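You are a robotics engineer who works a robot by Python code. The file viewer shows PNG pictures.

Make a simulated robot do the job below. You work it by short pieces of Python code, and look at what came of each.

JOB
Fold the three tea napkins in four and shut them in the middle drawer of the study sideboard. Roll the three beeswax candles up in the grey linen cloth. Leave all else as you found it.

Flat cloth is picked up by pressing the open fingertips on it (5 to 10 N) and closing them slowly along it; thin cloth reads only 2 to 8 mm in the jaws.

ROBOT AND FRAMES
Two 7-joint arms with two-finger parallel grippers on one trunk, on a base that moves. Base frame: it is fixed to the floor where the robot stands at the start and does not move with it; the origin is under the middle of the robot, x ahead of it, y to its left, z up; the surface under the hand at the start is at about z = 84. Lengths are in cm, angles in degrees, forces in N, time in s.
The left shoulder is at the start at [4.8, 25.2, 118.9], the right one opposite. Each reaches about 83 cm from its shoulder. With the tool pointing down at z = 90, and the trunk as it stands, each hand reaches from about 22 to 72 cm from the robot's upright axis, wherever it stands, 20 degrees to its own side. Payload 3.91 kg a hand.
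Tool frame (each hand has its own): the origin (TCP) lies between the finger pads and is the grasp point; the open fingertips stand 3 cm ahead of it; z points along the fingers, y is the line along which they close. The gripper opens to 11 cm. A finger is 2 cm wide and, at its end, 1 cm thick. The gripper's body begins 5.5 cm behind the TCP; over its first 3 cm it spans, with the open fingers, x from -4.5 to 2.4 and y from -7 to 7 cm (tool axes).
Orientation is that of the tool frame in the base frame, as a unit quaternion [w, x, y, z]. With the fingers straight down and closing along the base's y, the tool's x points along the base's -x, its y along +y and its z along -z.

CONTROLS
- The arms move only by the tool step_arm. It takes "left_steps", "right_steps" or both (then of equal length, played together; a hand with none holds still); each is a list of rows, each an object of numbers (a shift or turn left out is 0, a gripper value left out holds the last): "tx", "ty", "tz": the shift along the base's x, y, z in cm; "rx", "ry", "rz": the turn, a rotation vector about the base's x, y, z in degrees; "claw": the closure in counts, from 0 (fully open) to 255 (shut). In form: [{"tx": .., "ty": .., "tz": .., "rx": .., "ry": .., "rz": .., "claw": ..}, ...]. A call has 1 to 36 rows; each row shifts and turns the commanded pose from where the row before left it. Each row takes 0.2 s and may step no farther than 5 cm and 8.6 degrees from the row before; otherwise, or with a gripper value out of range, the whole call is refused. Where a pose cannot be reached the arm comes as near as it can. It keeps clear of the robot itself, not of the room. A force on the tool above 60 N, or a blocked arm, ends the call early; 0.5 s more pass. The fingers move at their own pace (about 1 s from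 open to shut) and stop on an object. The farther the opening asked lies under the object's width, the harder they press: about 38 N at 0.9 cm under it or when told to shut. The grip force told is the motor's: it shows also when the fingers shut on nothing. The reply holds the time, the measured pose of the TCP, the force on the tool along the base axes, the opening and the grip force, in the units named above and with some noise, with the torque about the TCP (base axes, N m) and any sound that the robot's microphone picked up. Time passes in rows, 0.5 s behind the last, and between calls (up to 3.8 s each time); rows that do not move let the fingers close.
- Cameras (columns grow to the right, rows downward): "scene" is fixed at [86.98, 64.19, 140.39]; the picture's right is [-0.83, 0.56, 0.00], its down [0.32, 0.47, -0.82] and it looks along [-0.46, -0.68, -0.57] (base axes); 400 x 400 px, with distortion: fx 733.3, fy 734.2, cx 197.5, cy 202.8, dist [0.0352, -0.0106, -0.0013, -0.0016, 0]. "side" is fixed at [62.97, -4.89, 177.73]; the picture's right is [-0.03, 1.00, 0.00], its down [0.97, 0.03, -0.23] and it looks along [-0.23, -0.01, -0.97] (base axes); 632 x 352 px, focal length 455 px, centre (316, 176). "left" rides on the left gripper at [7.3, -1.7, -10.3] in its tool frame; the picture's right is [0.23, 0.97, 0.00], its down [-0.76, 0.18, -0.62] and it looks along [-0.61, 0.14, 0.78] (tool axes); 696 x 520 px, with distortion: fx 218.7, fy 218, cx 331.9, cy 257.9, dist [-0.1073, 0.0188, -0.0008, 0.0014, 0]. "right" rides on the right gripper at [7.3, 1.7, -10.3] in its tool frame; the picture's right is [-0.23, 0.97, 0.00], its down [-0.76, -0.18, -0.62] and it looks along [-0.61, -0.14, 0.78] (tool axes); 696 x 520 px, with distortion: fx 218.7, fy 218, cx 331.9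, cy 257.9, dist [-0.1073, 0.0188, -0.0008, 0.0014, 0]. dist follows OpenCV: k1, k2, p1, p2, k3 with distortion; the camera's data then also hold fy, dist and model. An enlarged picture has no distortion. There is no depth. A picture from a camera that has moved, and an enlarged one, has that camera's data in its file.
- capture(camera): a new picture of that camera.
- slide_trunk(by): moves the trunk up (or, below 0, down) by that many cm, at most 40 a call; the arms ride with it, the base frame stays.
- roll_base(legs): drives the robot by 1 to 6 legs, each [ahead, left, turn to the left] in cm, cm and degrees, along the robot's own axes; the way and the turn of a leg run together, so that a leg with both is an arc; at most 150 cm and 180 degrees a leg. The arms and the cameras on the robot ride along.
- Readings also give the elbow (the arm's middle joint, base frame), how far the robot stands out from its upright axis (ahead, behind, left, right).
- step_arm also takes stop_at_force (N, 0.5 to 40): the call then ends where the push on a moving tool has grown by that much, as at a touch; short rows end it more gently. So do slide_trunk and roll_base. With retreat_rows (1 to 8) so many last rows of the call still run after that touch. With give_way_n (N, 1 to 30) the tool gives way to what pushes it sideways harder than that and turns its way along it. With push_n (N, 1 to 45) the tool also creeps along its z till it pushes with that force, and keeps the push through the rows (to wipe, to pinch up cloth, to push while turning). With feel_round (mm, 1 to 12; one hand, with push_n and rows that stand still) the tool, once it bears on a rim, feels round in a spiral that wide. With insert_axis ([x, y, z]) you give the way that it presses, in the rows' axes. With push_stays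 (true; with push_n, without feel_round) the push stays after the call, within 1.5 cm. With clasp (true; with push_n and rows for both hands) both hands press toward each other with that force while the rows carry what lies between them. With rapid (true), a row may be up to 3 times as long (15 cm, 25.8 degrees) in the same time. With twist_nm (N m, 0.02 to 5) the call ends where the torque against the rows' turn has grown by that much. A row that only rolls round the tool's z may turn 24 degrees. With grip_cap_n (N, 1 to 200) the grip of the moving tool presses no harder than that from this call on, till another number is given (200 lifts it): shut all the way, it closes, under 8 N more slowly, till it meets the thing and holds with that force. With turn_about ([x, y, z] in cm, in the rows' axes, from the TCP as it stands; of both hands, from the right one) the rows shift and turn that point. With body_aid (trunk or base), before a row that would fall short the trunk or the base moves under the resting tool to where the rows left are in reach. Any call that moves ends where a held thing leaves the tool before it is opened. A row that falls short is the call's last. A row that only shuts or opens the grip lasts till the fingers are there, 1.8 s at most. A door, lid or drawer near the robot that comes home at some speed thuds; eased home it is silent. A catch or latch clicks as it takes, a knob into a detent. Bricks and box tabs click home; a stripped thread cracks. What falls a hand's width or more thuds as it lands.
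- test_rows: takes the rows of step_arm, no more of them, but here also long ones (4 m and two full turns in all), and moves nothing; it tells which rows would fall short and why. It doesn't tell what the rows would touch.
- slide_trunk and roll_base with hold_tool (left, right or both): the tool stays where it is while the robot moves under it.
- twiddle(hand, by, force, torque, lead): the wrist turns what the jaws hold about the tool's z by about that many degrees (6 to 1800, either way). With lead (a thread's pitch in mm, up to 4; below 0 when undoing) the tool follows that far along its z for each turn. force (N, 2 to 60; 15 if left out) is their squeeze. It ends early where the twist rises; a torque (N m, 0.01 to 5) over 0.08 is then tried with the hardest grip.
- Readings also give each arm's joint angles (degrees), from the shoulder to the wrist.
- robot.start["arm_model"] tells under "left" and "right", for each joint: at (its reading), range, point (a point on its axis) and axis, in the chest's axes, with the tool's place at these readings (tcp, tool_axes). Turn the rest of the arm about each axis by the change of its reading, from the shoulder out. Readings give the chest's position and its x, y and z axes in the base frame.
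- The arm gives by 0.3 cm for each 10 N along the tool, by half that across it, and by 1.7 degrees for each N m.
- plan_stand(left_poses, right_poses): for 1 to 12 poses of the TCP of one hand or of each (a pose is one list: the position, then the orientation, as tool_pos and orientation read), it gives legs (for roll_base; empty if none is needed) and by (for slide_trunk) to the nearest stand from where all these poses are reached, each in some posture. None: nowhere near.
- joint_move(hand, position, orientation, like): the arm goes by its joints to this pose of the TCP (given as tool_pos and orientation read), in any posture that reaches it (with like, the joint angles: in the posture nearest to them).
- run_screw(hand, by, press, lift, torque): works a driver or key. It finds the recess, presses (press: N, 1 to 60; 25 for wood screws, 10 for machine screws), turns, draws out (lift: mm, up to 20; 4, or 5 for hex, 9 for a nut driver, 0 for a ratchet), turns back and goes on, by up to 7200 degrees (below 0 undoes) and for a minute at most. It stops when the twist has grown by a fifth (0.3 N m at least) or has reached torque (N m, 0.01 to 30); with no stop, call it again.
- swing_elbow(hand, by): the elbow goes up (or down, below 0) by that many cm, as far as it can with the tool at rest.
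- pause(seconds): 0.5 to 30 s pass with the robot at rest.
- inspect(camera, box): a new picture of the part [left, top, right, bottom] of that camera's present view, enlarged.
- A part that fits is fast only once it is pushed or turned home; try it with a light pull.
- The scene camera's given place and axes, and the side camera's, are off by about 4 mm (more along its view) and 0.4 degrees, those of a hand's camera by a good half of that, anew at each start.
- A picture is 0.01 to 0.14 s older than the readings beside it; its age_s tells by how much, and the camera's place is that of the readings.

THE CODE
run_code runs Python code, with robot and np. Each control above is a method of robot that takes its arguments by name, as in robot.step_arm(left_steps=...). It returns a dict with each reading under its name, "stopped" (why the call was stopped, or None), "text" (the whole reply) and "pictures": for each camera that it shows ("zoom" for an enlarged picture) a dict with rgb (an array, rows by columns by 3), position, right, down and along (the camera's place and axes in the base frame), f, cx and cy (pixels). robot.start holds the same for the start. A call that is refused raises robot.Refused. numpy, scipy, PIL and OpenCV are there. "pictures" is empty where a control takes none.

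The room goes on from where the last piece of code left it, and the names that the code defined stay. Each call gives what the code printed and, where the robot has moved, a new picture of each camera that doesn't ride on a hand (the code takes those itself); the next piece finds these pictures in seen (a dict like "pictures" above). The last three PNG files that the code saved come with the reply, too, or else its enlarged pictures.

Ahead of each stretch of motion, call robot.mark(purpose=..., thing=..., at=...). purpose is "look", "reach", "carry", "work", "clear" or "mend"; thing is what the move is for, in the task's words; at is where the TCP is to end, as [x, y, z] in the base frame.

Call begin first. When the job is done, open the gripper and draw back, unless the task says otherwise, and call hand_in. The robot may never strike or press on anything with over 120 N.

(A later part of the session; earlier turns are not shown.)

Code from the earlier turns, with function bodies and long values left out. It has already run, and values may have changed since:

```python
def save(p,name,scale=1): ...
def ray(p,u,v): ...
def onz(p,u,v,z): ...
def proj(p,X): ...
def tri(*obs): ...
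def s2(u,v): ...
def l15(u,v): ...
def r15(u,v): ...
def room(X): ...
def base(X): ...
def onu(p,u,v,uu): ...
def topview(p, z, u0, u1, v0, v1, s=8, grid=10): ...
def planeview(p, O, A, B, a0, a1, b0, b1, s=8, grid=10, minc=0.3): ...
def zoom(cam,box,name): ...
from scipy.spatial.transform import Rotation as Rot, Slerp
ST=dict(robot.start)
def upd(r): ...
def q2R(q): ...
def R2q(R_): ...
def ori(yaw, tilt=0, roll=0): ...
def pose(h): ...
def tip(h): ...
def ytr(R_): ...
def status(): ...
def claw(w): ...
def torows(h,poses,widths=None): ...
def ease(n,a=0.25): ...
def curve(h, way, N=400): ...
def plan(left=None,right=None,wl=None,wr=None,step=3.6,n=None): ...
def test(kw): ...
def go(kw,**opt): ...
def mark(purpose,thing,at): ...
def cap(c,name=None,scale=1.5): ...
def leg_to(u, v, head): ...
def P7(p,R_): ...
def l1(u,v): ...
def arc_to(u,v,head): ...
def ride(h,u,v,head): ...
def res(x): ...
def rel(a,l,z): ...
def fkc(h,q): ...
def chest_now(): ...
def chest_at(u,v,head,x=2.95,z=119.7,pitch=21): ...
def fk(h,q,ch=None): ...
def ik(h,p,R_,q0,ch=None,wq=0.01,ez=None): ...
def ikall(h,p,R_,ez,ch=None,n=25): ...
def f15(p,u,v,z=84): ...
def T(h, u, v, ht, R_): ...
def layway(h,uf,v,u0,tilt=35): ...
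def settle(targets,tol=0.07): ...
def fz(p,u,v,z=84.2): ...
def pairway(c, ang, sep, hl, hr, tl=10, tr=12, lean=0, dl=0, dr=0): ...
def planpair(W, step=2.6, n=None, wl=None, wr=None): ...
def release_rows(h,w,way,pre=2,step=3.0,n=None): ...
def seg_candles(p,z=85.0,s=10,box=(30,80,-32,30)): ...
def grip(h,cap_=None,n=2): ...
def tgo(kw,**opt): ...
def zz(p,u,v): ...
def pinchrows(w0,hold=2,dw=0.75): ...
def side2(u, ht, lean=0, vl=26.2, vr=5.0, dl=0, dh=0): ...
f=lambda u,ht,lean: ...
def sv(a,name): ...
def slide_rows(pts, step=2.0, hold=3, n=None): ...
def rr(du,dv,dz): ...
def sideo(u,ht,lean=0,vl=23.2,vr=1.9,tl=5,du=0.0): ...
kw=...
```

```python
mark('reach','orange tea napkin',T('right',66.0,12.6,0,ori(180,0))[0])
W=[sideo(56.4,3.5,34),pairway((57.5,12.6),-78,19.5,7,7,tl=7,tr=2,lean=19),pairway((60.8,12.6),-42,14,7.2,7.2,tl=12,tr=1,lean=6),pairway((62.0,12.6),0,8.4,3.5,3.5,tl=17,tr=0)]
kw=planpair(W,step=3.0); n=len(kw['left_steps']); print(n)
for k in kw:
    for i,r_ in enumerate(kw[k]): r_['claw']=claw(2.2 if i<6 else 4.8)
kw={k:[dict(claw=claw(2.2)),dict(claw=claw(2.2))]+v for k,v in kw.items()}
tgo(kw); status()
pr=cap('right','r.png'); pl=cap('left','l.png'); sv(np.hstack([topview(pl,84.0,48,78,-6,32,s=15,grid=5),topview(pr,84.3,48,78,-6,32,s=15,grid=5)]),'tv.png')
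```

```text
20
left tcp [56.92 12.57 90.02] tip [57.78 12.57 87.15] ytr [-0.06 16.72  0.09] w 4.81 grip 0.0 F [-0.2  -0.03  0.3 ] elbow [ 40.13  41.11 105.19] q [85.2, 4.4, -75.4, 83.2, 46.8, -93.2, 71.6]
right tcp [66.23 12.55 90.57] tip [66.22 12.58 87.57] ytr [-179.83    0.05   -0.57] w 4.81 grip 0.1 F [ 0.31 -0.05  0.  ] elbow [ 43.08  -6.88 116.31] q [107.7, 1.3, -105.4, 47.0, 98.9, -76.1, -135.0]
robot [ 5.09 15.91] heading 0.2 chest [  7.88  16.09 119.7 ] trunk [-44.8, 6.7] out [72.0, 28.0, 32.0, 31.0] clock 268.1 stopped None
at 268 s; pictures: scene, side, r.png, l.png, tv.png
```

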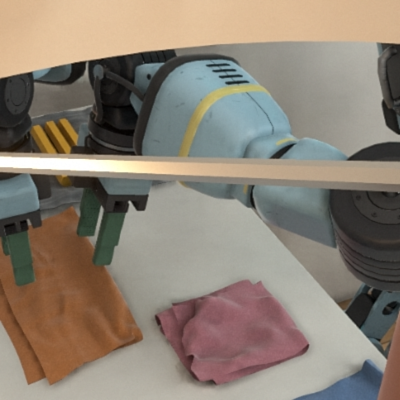

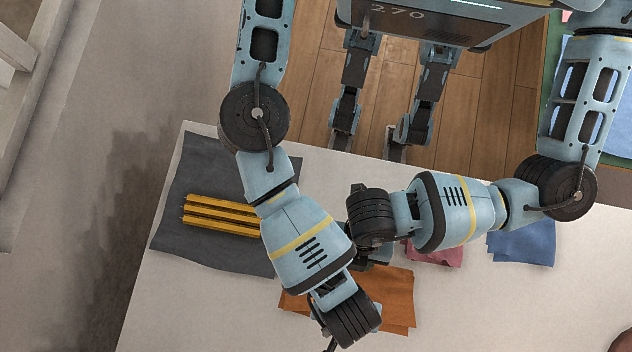

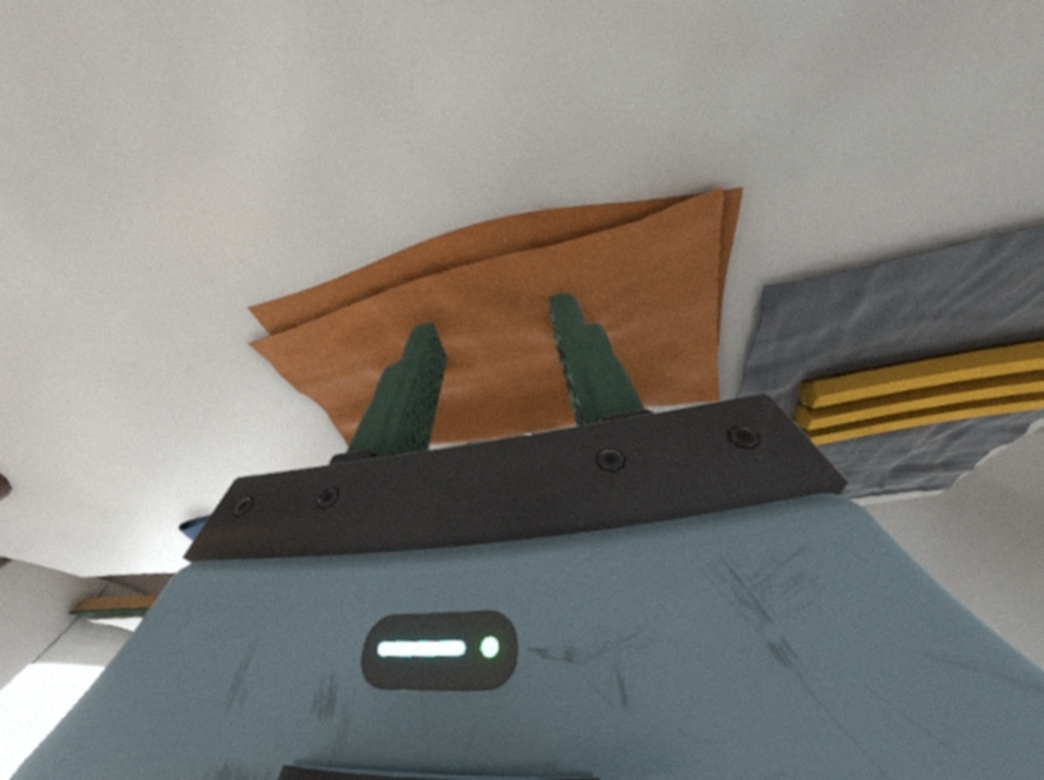

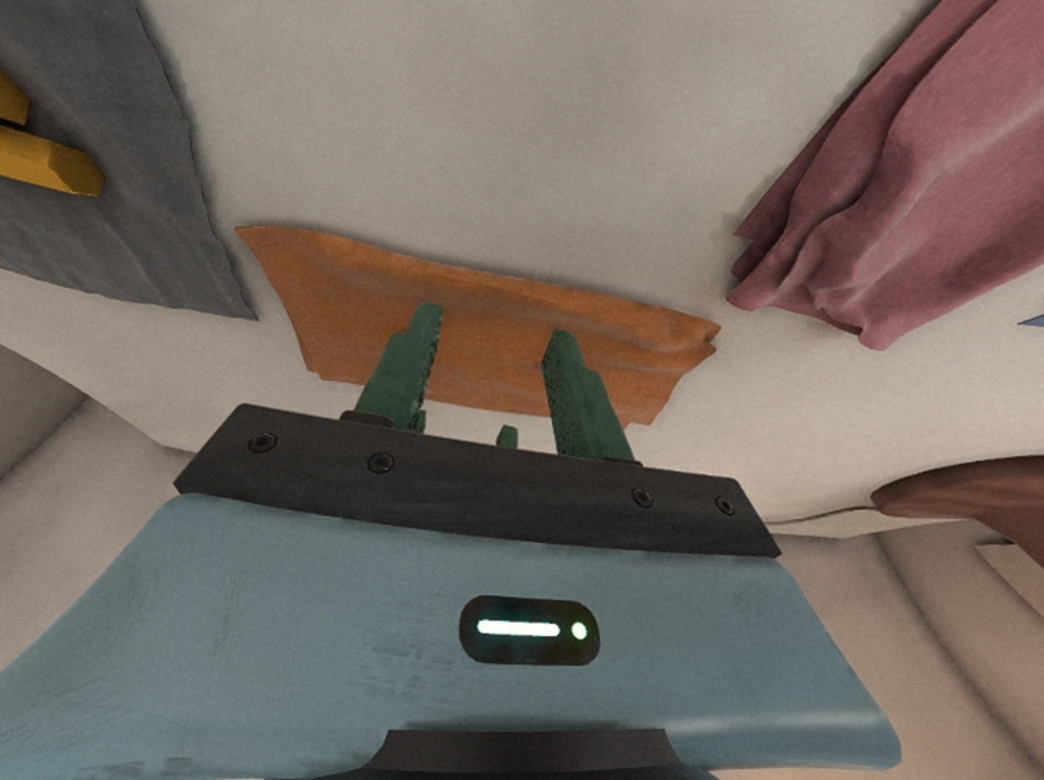

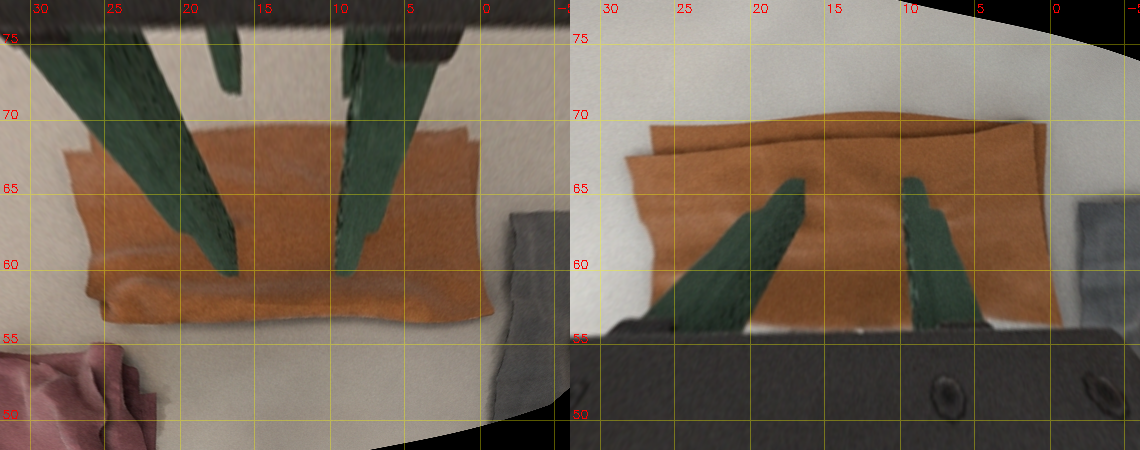

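```python
mark('reach','orange tea napkin',T('right',66.5,13.2,0,ori(180,1))[0])
kw=planpair([(T('left',59.0,12.8,1.1,ori(0,15)),T('right',66.5,13.2,0.8,ori(180,1.5)))],n=3)
tgo(kw)
r=go(dict(left_steps=pinchrows(4.8,hold=3),right_steps=pinchrows(4.8,hold=3)),push_n=8)
status()
p=cap('left','l.png');p=cap('right','r.png')
```

```text
left tcp [58.44 12.75 87.13] tip [59.23 12.75 84.24] ytr [-0.01 15.25 -0.16] w 0.18 grip 27.4 F [ 0.07 -0.39  8.1 ] elbow [31.43 31.87 95.42] q [59.3, -13.5, -36.2, 76.4, 3.6, -102.6, 38.9]
right tcp [66.53 13.24 87.01] tip [66.48 13.24 84.01] ytr [179.94   1.04  -0.02] w 0.26 grip 5.2 F [-1.11 -1.21  8.6 ] elbow [ 42.4   -3.78 113.59] q [102.9, -4.1, -105.2, 35.9, 97.8, -75.8, -139.9]
robot [ 5.09 15.91] heading 0.2 chest [  7.75  16.1  119.67] trunk [-44.8, 6.7] out [72.0, 28.0, 32.0, 31.0] clock 278.6 stopped None
at 279 s; pictures: scene, side, l.png, r.png
```

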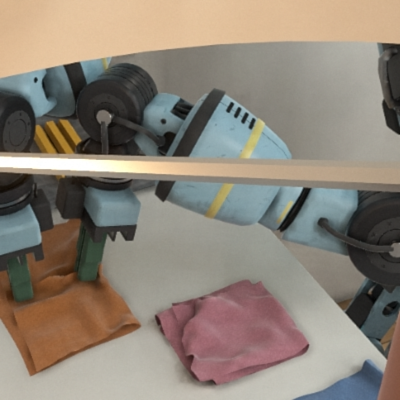

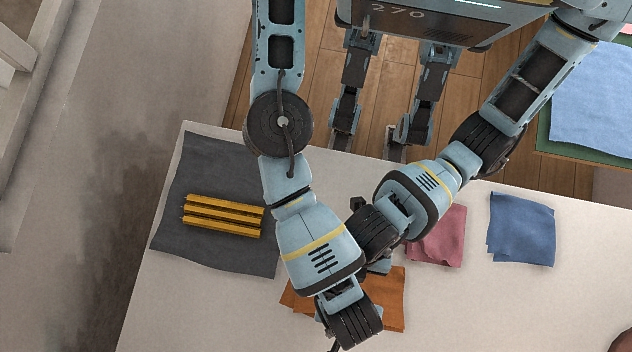

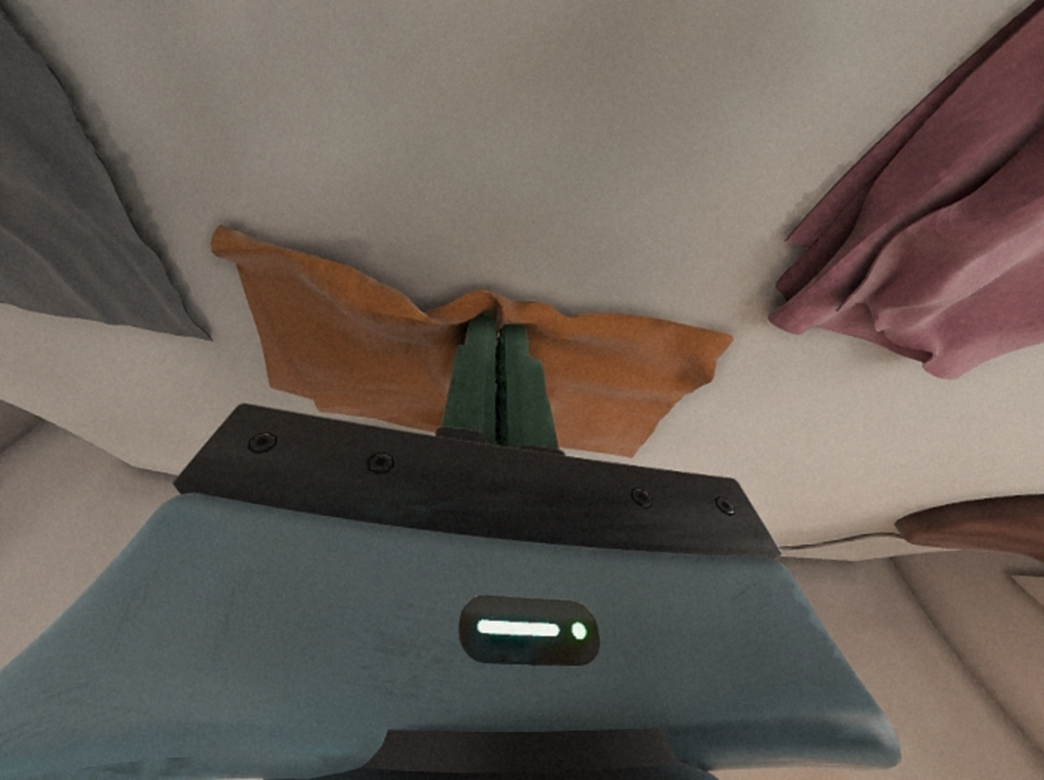

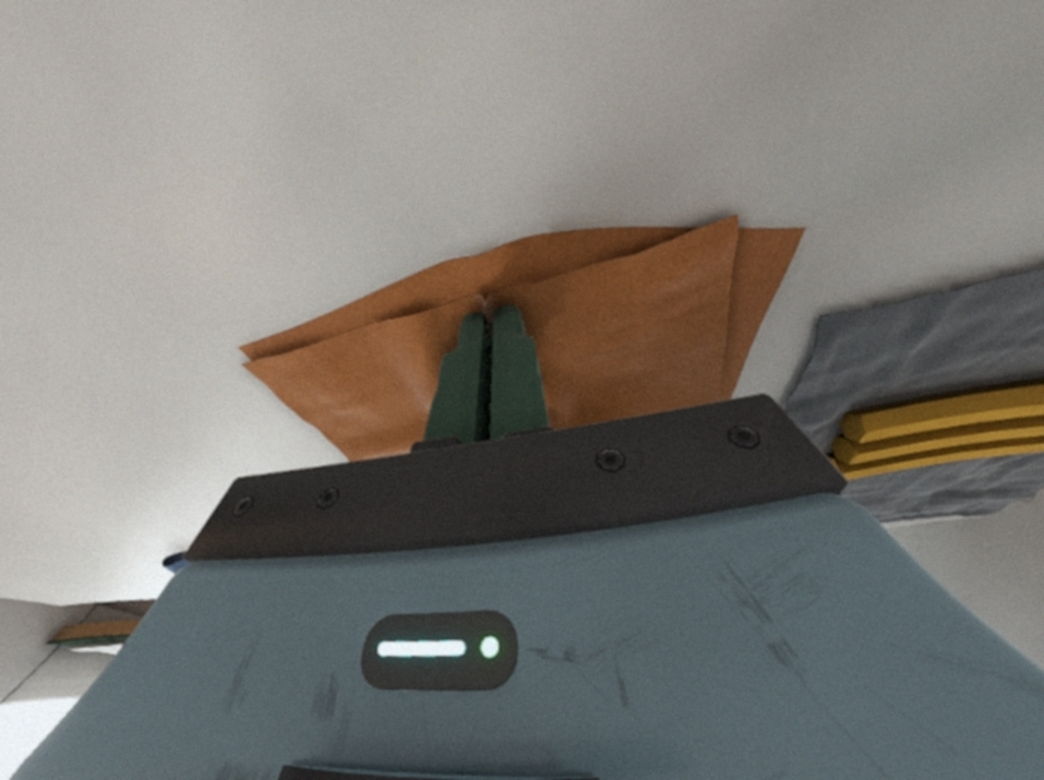

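```python
mark('mend','orange tea napkin',T('right',66.5,13.2,0,ori(180,1))[0])
def openrows(ws): return [dict(claw=claw(w)) for w in ws]
rows=openrows([1.3,2.5,3.7,4.7,4.7])+[dict(tz=0.9),dict(claw=claw(7.4)),dict(tx=0.),dict(tz=-0.55)]
r=go(dict(left_steps=rows,right_steps=rows))
r=go(dict(left_steps=[dict(tx=0.)]*4,right_steps=[dict(tx=0.)]*4),push_n=10)
status(); print(room(ST['left_wrist_torque']),room(ST['right_wrist_torque']))
pr=cap('right','r.png'); pl=cap('left','l.png'); sv(np.hstack([topview(pl,84.0,48,78,-6,32,s=15,grid=5),topview(pr,84.3,48,78,-6,32,s=15,grid=5)]),'tv.png')
```

```text
STOPPED stopped in row 6 (left hand): the arm was blocked (arm near the other arm); the commanded pose is now the measured one
left tcp [58.5  12.71 87.15] tip [59.31 12.72 84.26] ytr [-0.07 15.67  0.23] w 4.66 grip 0.1 F [-1.51 -0.06 10.1 ] elbow [31.44 31.86 95.52] q [59.4, -13.6, -36.5, 76.1, 3.2, -102.4, 39.0]
right tcp [66.62 13.23 87.01] tip [66.59 13.24 84.01] ytr [179.94   0.72  -0.28] w 4.66 grip 0.0 F [-0.89 -1.88 12.  ] elbow [ 42.3   -3.78 113.49] q [102.7, -4.1, -104.8, 35.7, 97.5, -75.5, -140.0]
robot [ 5.09 15.91] heading 0.2 chest [  7.69  16.08 119.7 ] trunk [-44.8, 6.7] out [72.0, 28.0, 32.0, 31.0] clock 287.2 stopped None
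[0.26 0.01 0.03] [ 0.1  -0.02  0.  ]
at 287 s; pictures: scene, side, r.png, l.png, tv.png
```

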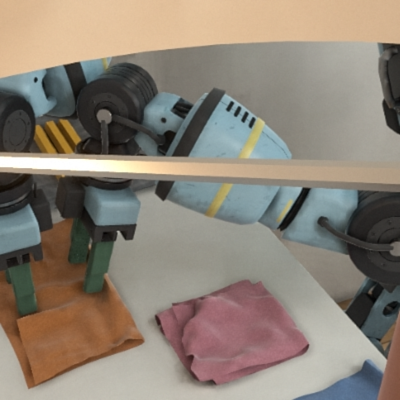

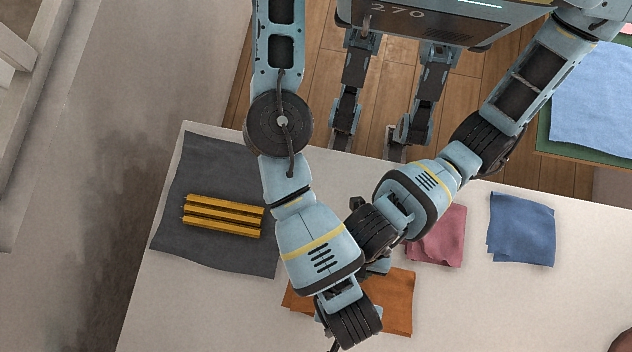

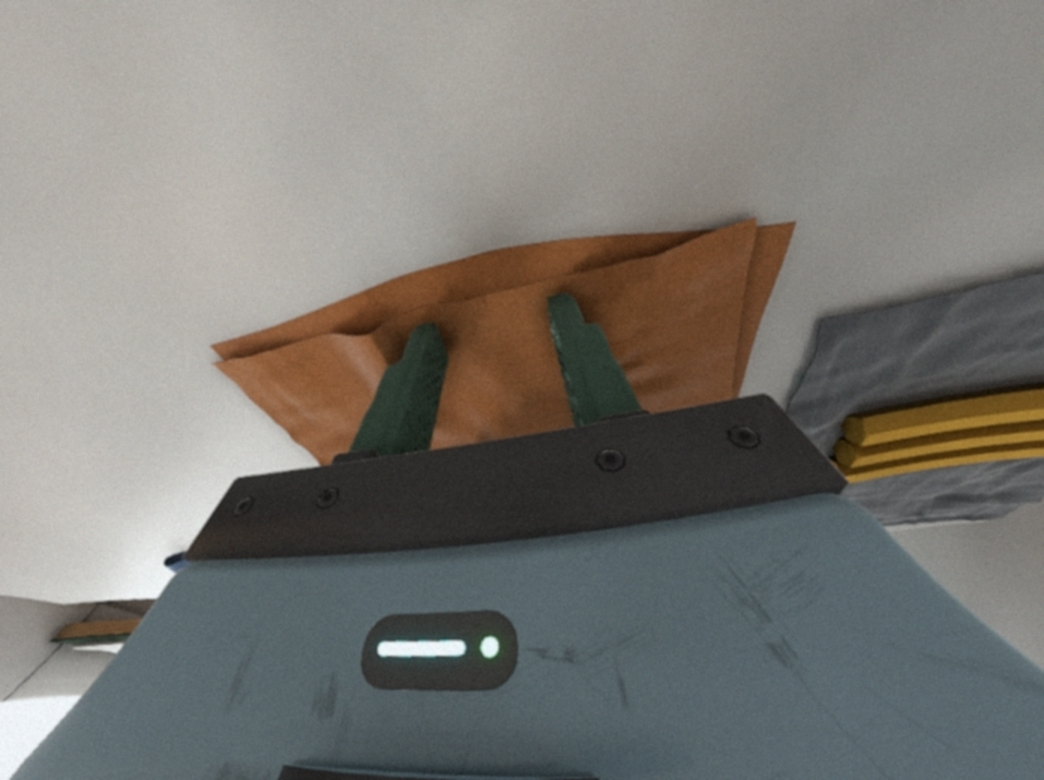

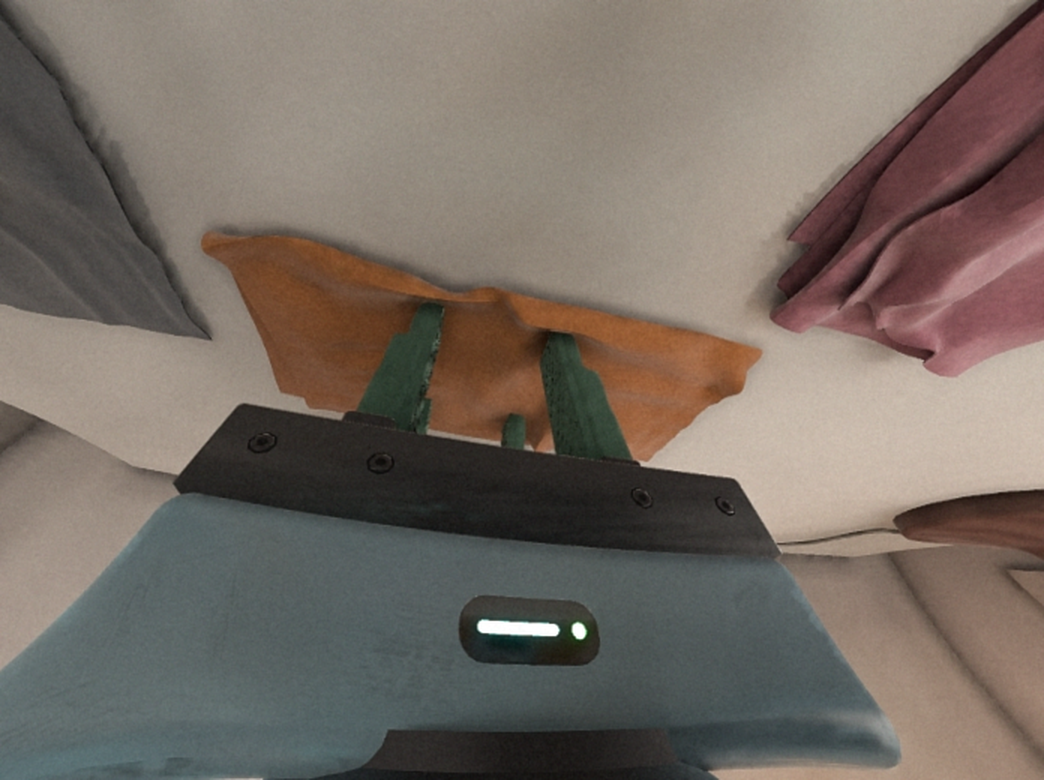

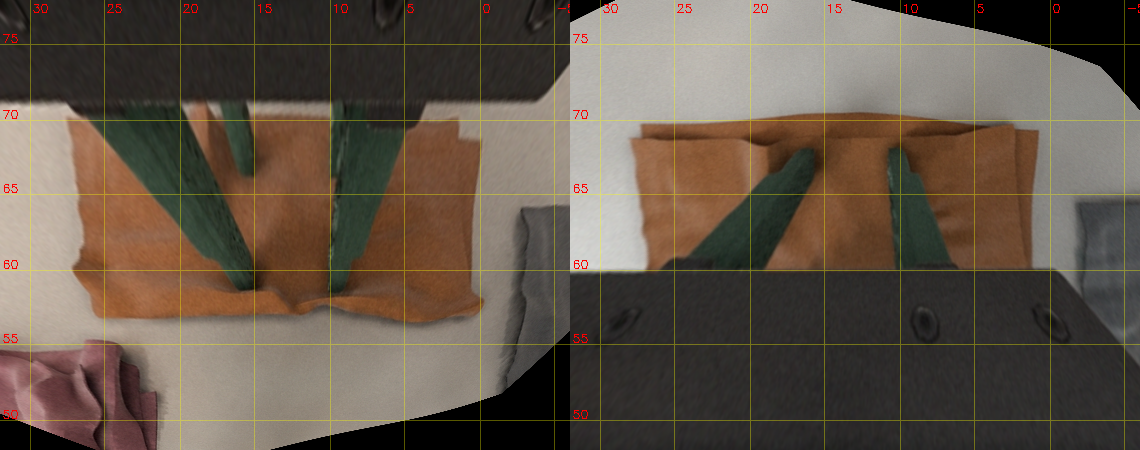

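```python
mark('mend','orange tea napkin',T('right',66.3,13.6,0,ori(180,1))[0])
Ru=lambda a: Rot.from_euler('x',a,degrees=True)
kw=planpair([(T('left',59.0,13.1,1.9,Ru(1.0)*ori(0,21)),T('right',66.5,13.5,1.2,Ru(0.4)*ori(180,2)))],n=3)
kw['left_steps'][-1]['claw']=claw(7.4); kw['right_steps'][-1]['claw']=claw(7.4)
test(kw); r=go(kw)
if not r['stopped']:
    r=go(dict(right_steps=[dict(tz=-0.55)]+[dict(tx=0.)]*3),push_n=10)
status(); print(room(ST['left_wrist_torque']),room(ST['right_wrist_torque']))
pr=cap('right','r.png')
```

```text
every row is in reach
left tcp [57.98 13.12 87.88] tip [59.05 13.15 85.08] ytr [-0.22 20.88  0.61] w 7.44 grip 0.1 F [-0.06 -0.21 -0.1 ] elbow [30.54 32.83 94.29] q [56.9, -11.7, -38.9, 82.6, 0.3, -101.9, 40.1]
right tcp [66.67 13.52 87.04] tip [66.58 13.54 84.04] ytr [179.95   1.76  -0.42] w 7.36 grip 0.1 F [-0.18 -0.13 10.5 ] elbow [ 42.17  -2.99 113.19] q [102.2, -5.4, -103.6, 32.8, 97.4, -77.0, -141.5]
robot [ 5.09 15.91] heading 0.2 chest [  7.83  16.11 119.69] trunk [-44.8, 6.7] out [72.0, 28.0, 32.0, 31.0] clock 289.7 stopped None
[ 0.04 -0.03  0.01] [ 0.08 -0.07  0.01]
at 290 s; pictures: scene, side, r.png
```

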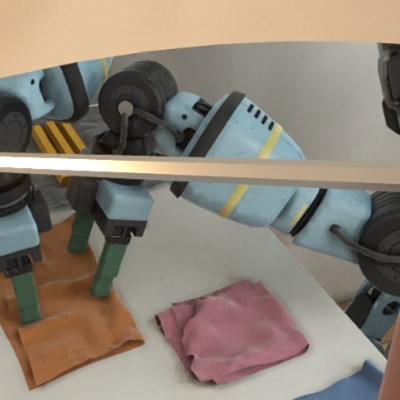

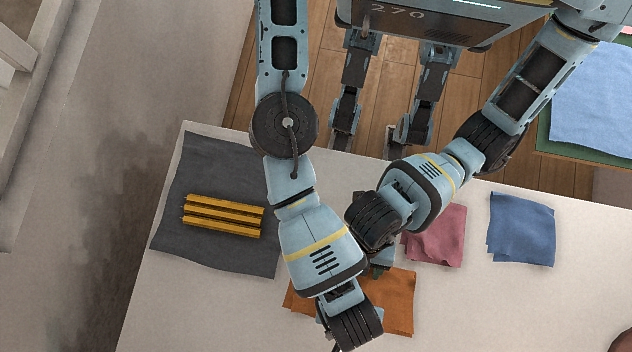

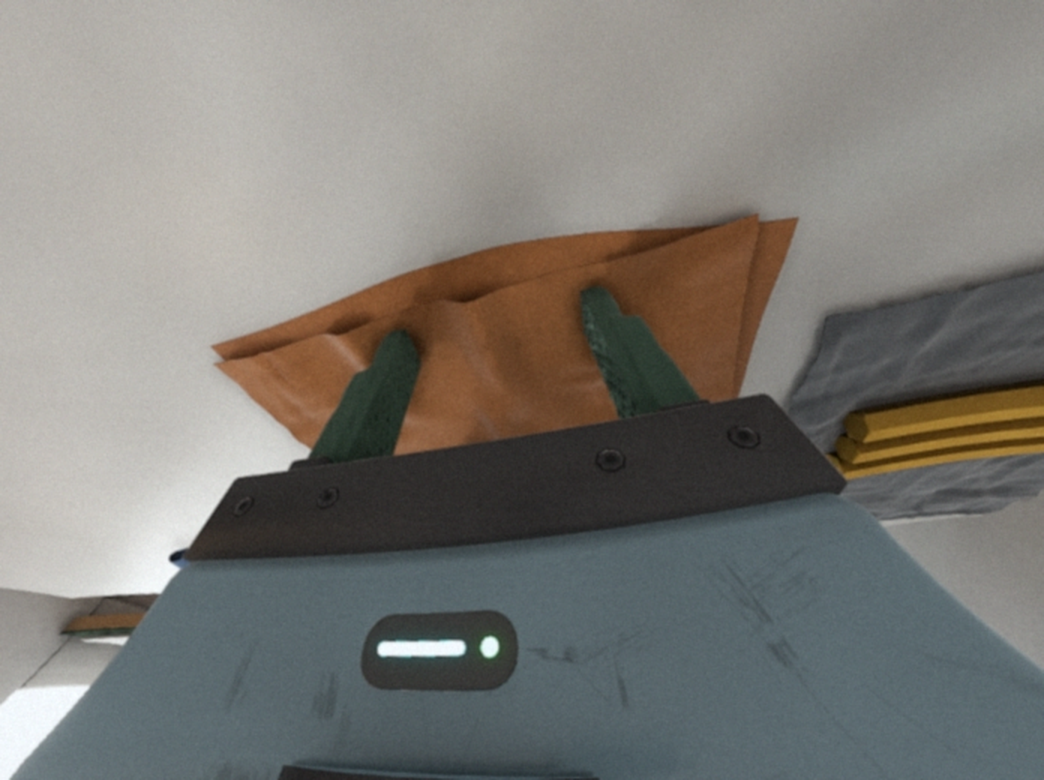

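```python
r=go(dict(right_steps=[dict(claw=claw(w)) for w in (6.7,6.0,5.3,4.6)]),push_n=10)
status(); print(room(ST['right_wrist_torque']))
pr=cap('right','r.png'); z=zoom('right',[230,110,430,260],'z.png')
```

```text
left tcp [57.96 13.11 87.92] tip [59.03 13.13 85.12] ytr [-0.22 20.88  0.61] w 7.44 grip 0.0 F [-0.24 -0.35  0.2 ] elbow [30.57 32.73 94.29] q [57.0, -11.7, -38.9, 82.6, 0.3, -101.9, 40.1]
right tcp [66.67 13.58 87.01] tip [66.57 13.58 84.01] ytr [-179.94    1.96   -0.06] w 4.55 grip 0.4 F [-0.87 -0.26  9.9 ] elbow [ 42.11  -2.61 113.19] q [102.0, -6.0, -103.5, 31.7, 97.3, -77.4, -142.2]
robot [ 5.09 15.91] heading 0.2 chest [  7.79  16.12 119.69] trunk [-44.8, 6.7] out [72.0, 28.0, 32.0, 31.0] clock 291.2 stopped None
[ 0.2  -0.    0.05]
at 291 s; pictures: scene, side, r.png, z.png
```

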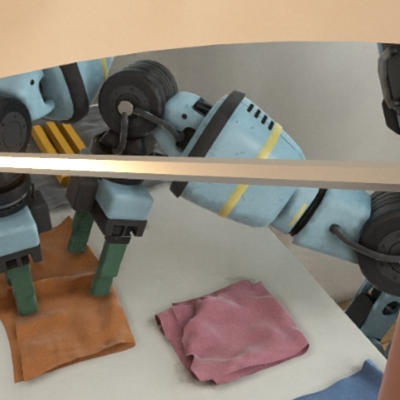

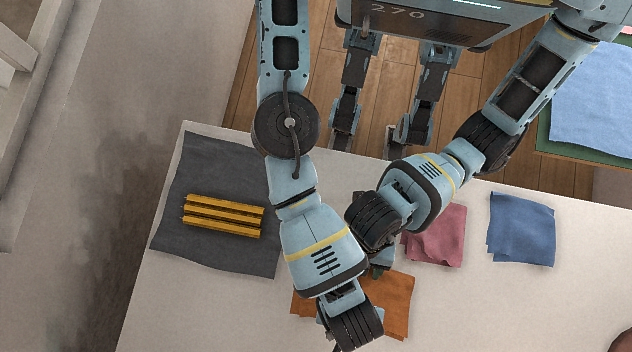

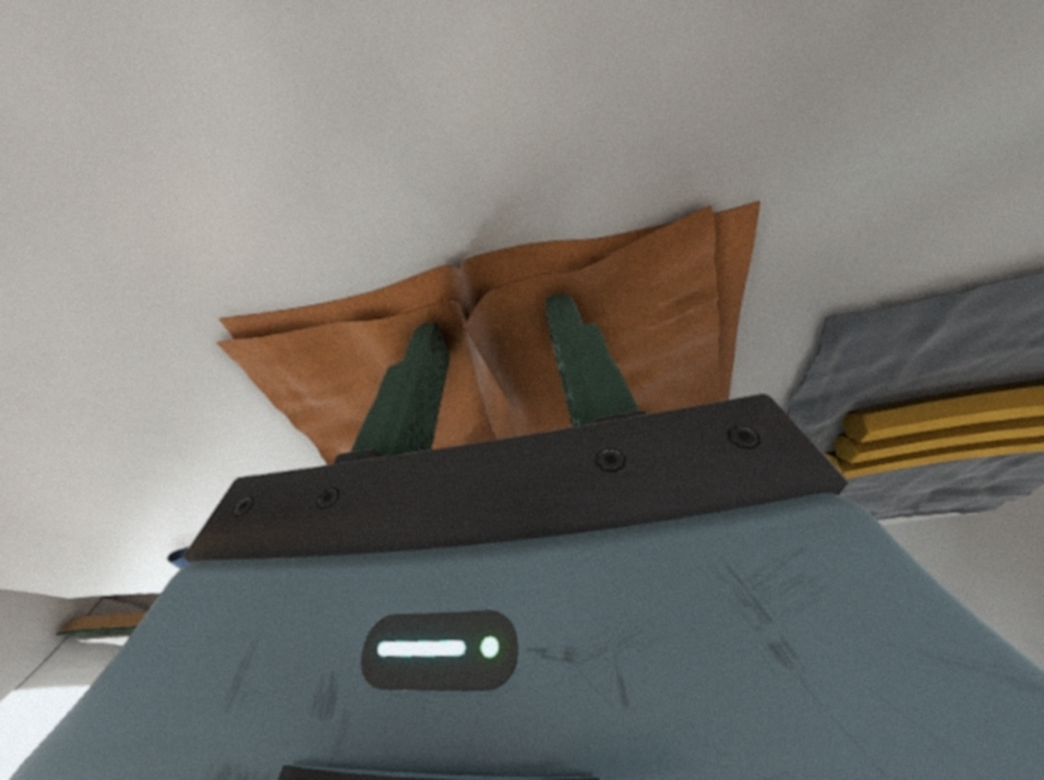

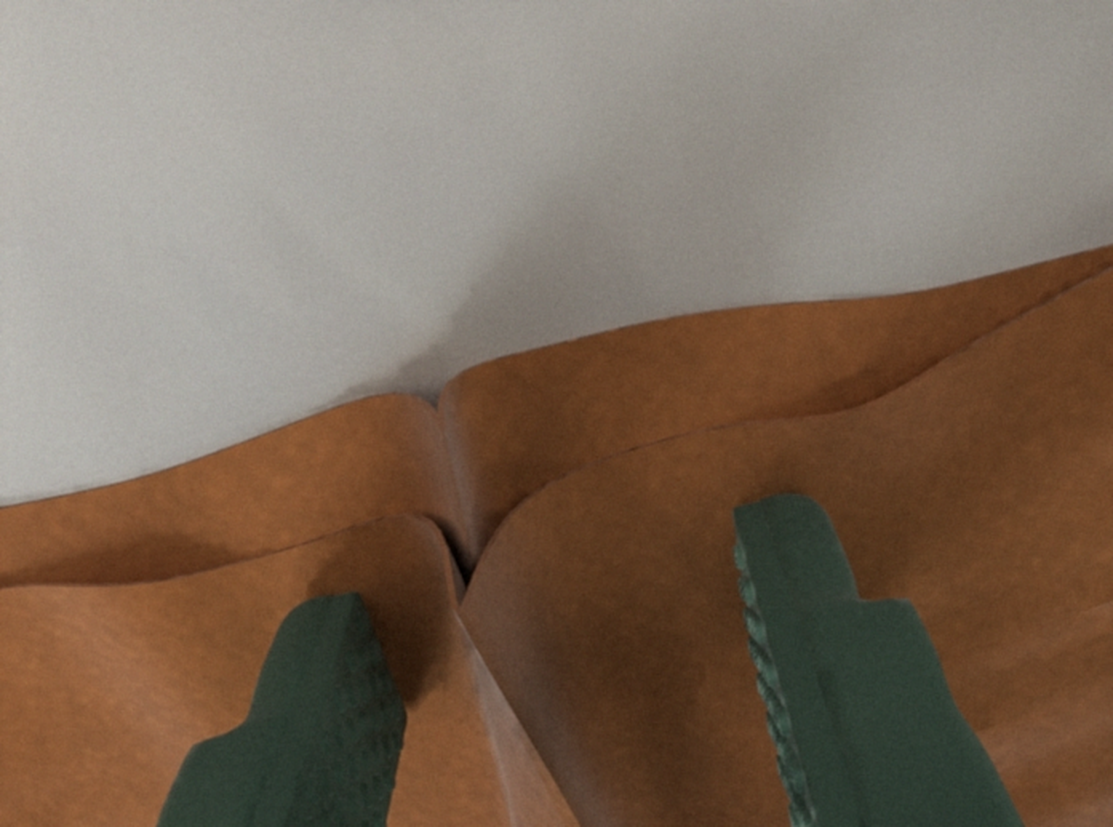

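```python
r=go(dict(left_steps=[dict(tz=-0.55)]+[dict(tx=0.)]*3),push_n=10)
status(); print(room(ST['left_wrist_torque']))
pl=cap('left','l.png')
```

```text
left tcp [58.25 13.07 87.15] tip [59.34 13.1  84.35] ytr [-0.24 21.23  0.64] w 7.44 grip 0.3 F [-1.56  0.23 11.5 ] elbow [30.44 32.81 94.19] q [56.7, -11.7, -39.0, 81.2, 0.0, -100.1, 40.1]
right tcp [66.65 13.58 87.01] tip [66.56 13.59 84.01] ytr [-179.94    1.87   -0.3 ] w 4.55 grip 0.5 F [ 0.84 -0.16 10.4 ] elbow [ 42.09  -2.61 113.11] q [101.9, -6.0, -103.4, 31.6, 97.4, -77.2, -142.3]
robot [ 5.09 15.91] heading 0.2 chest [  7.73  16.09 119.68] trunk [-44.8, 6.7] out [72.0, 28.0, 32.0, 31.0] clock 292.2 stopped None
[ 0.16 -0.05  0.04]
at 292 s; pictures: scene, side, l.png
```

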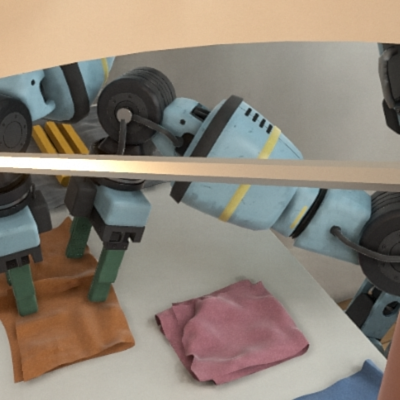

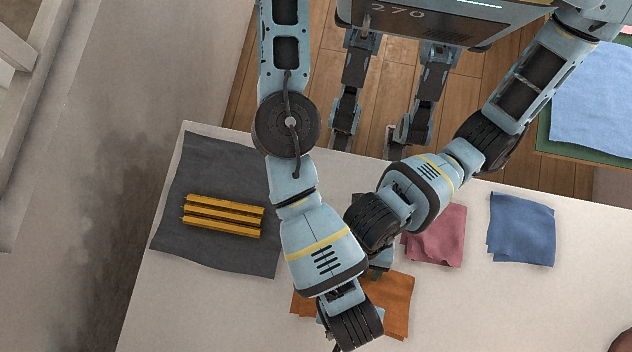

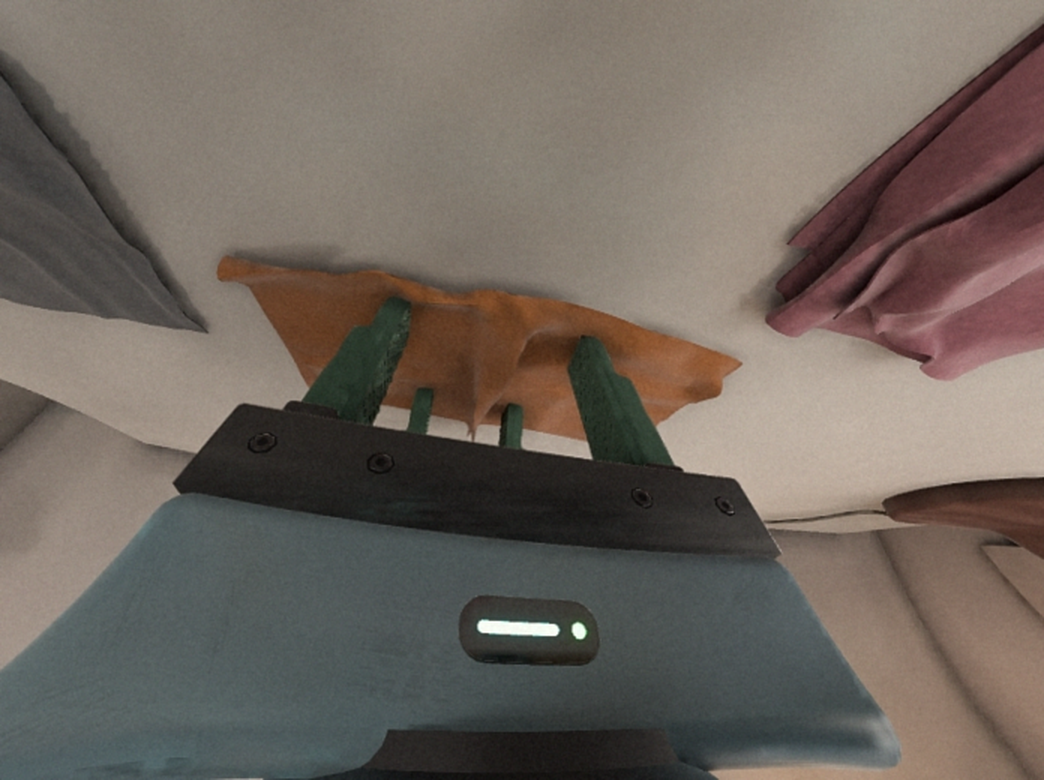

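```python
rv=base([0.3,0,0])
L=[dict(rx=float(rv[0]),ry=float(rv[1]))]+[dict(claw=claw(w)) for w in (6.7,6.0,5.3,4.6)]+pinchrows(4.6,hold=0)
R_=[dict(rx=float(rv[0]),ry=float(rv[1]))]+[dict(tx=0.)]*4+pinchrows(4.6,hold=0)
r=go(dict(left_steps=L,right_steps=R_),push_n=10)
status()
p=cap('left','l.png');p=cap('right','r.png')
```

```text
left tcp [58.33 12.97 87.15] tip [59.41 13.   84.35] ytr [-0.26 21.11  0.75] w 0.3 grip 37.8 F [ 0.31 -1.16 10.7 ] elbow [30.49 32.61 94.31] q [57.0, -11.9, -38.9, 80.7, -0.1, -100.2, 40.0]
right tcp [66.64 13.63 87.07] tip [66.53 13.65 84.07] ytr [179.95   2.    -0.51] w 0.89 grip 31.3 F [-0.35  0.85  9.8 ] elbow [ 42.13  -2.78 113.1 ] q [101.9, -5.8, -102.9, 32.1, 97.1, -77.3, -142.0]
robot [ 5.09 15.91] heading 0.2 chest [  7.76  16.09 119.67] trunk [-44.8, 6.7] out [72.0, 28.0, 32.0, 31.0] clock 297.0 stopped None
at 297 s; pictures: scene, side, l.png, r.png
```

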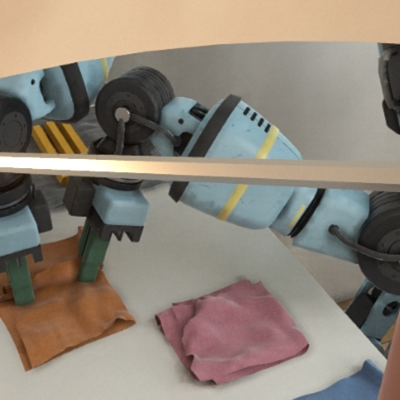

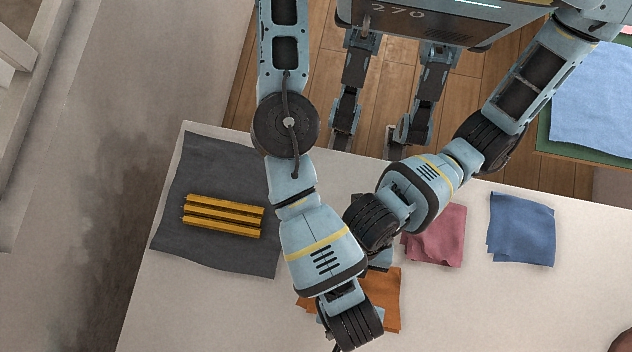

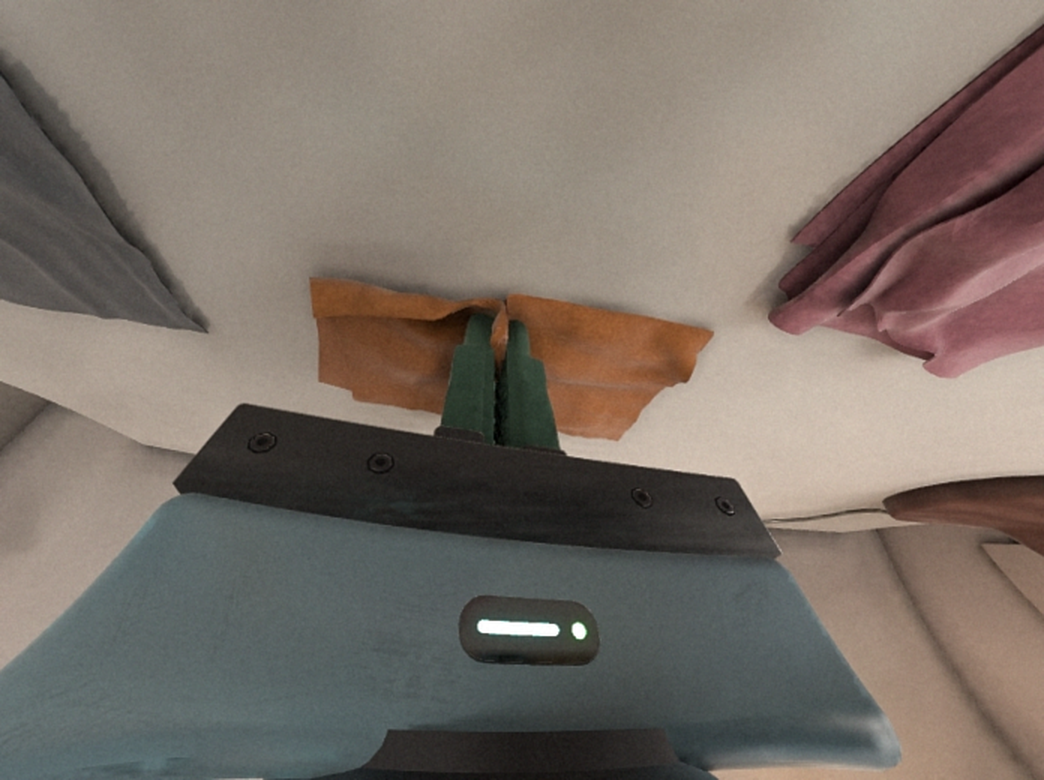

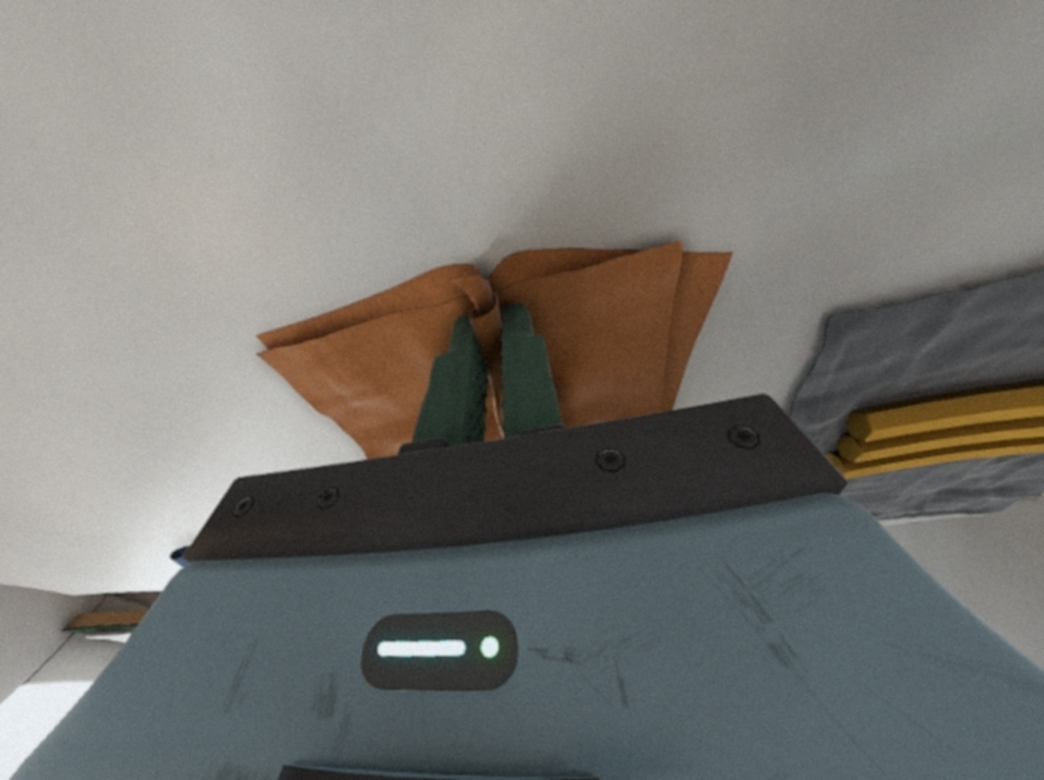

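```python
mark('carry','orange tea napkin',[56.5,10.5,84+15.5])
s_=7.15
W=[pairway((62.6,13.3),2,s_,4.3,4.0,tl=21,tr=4),pairway((61.6,13.0),-8,s_,9.2,9.0,tl=20,tr=7),pairway((59.5,12),-42,s_,12.6,12.6,tl=15,tr=11),pairway((56.5,10.5),-90,s_,12.8,12.8,tl=12,tr=12)]
kw=planpair(W,step=2.6); print(len(kw['left_steps']))
tgo(kw); status()
p=cap('left','l.png');p=cap('right','r.png'); z=zoom('scene',[20,130,240,350],'z.png')
```

```text
23
left tcp [56.52 14.71 98.82] tip [56.54 14.08 95.89] ytr [-90.37  12.18   0.46] w 0.26 grip 37.6 F [-0.   -4.57 -0.3 ] elbow [ 40.9  43.3 106.9] q [87.3, 7.6, -58.4, 83.2, 66.4, -101.5, -25.9]
right tcp [56.4   6.25 99.16] tip [56.41  6.91 96.23] ytr [90.09 12.65 -0.12] w 0.33 grip 8.7 F [ 0.48  4.15 -0.2 ] elbow [ 39.84 -23.62 122.1 ] q [118.3, 30.9, -102.1, 94.6, 101.6, -70.0, -28.8]
robot [ 5.09 15.91] heading 0.2 chest [  7.93  16.1  119.61] trunk [-44.8, 6.7] out [57.0, 28.0, 35.0, 47.0] clock 302.1 stopped None
at 302 s; pictures: scene, side, l.png, r.png, z.png
```

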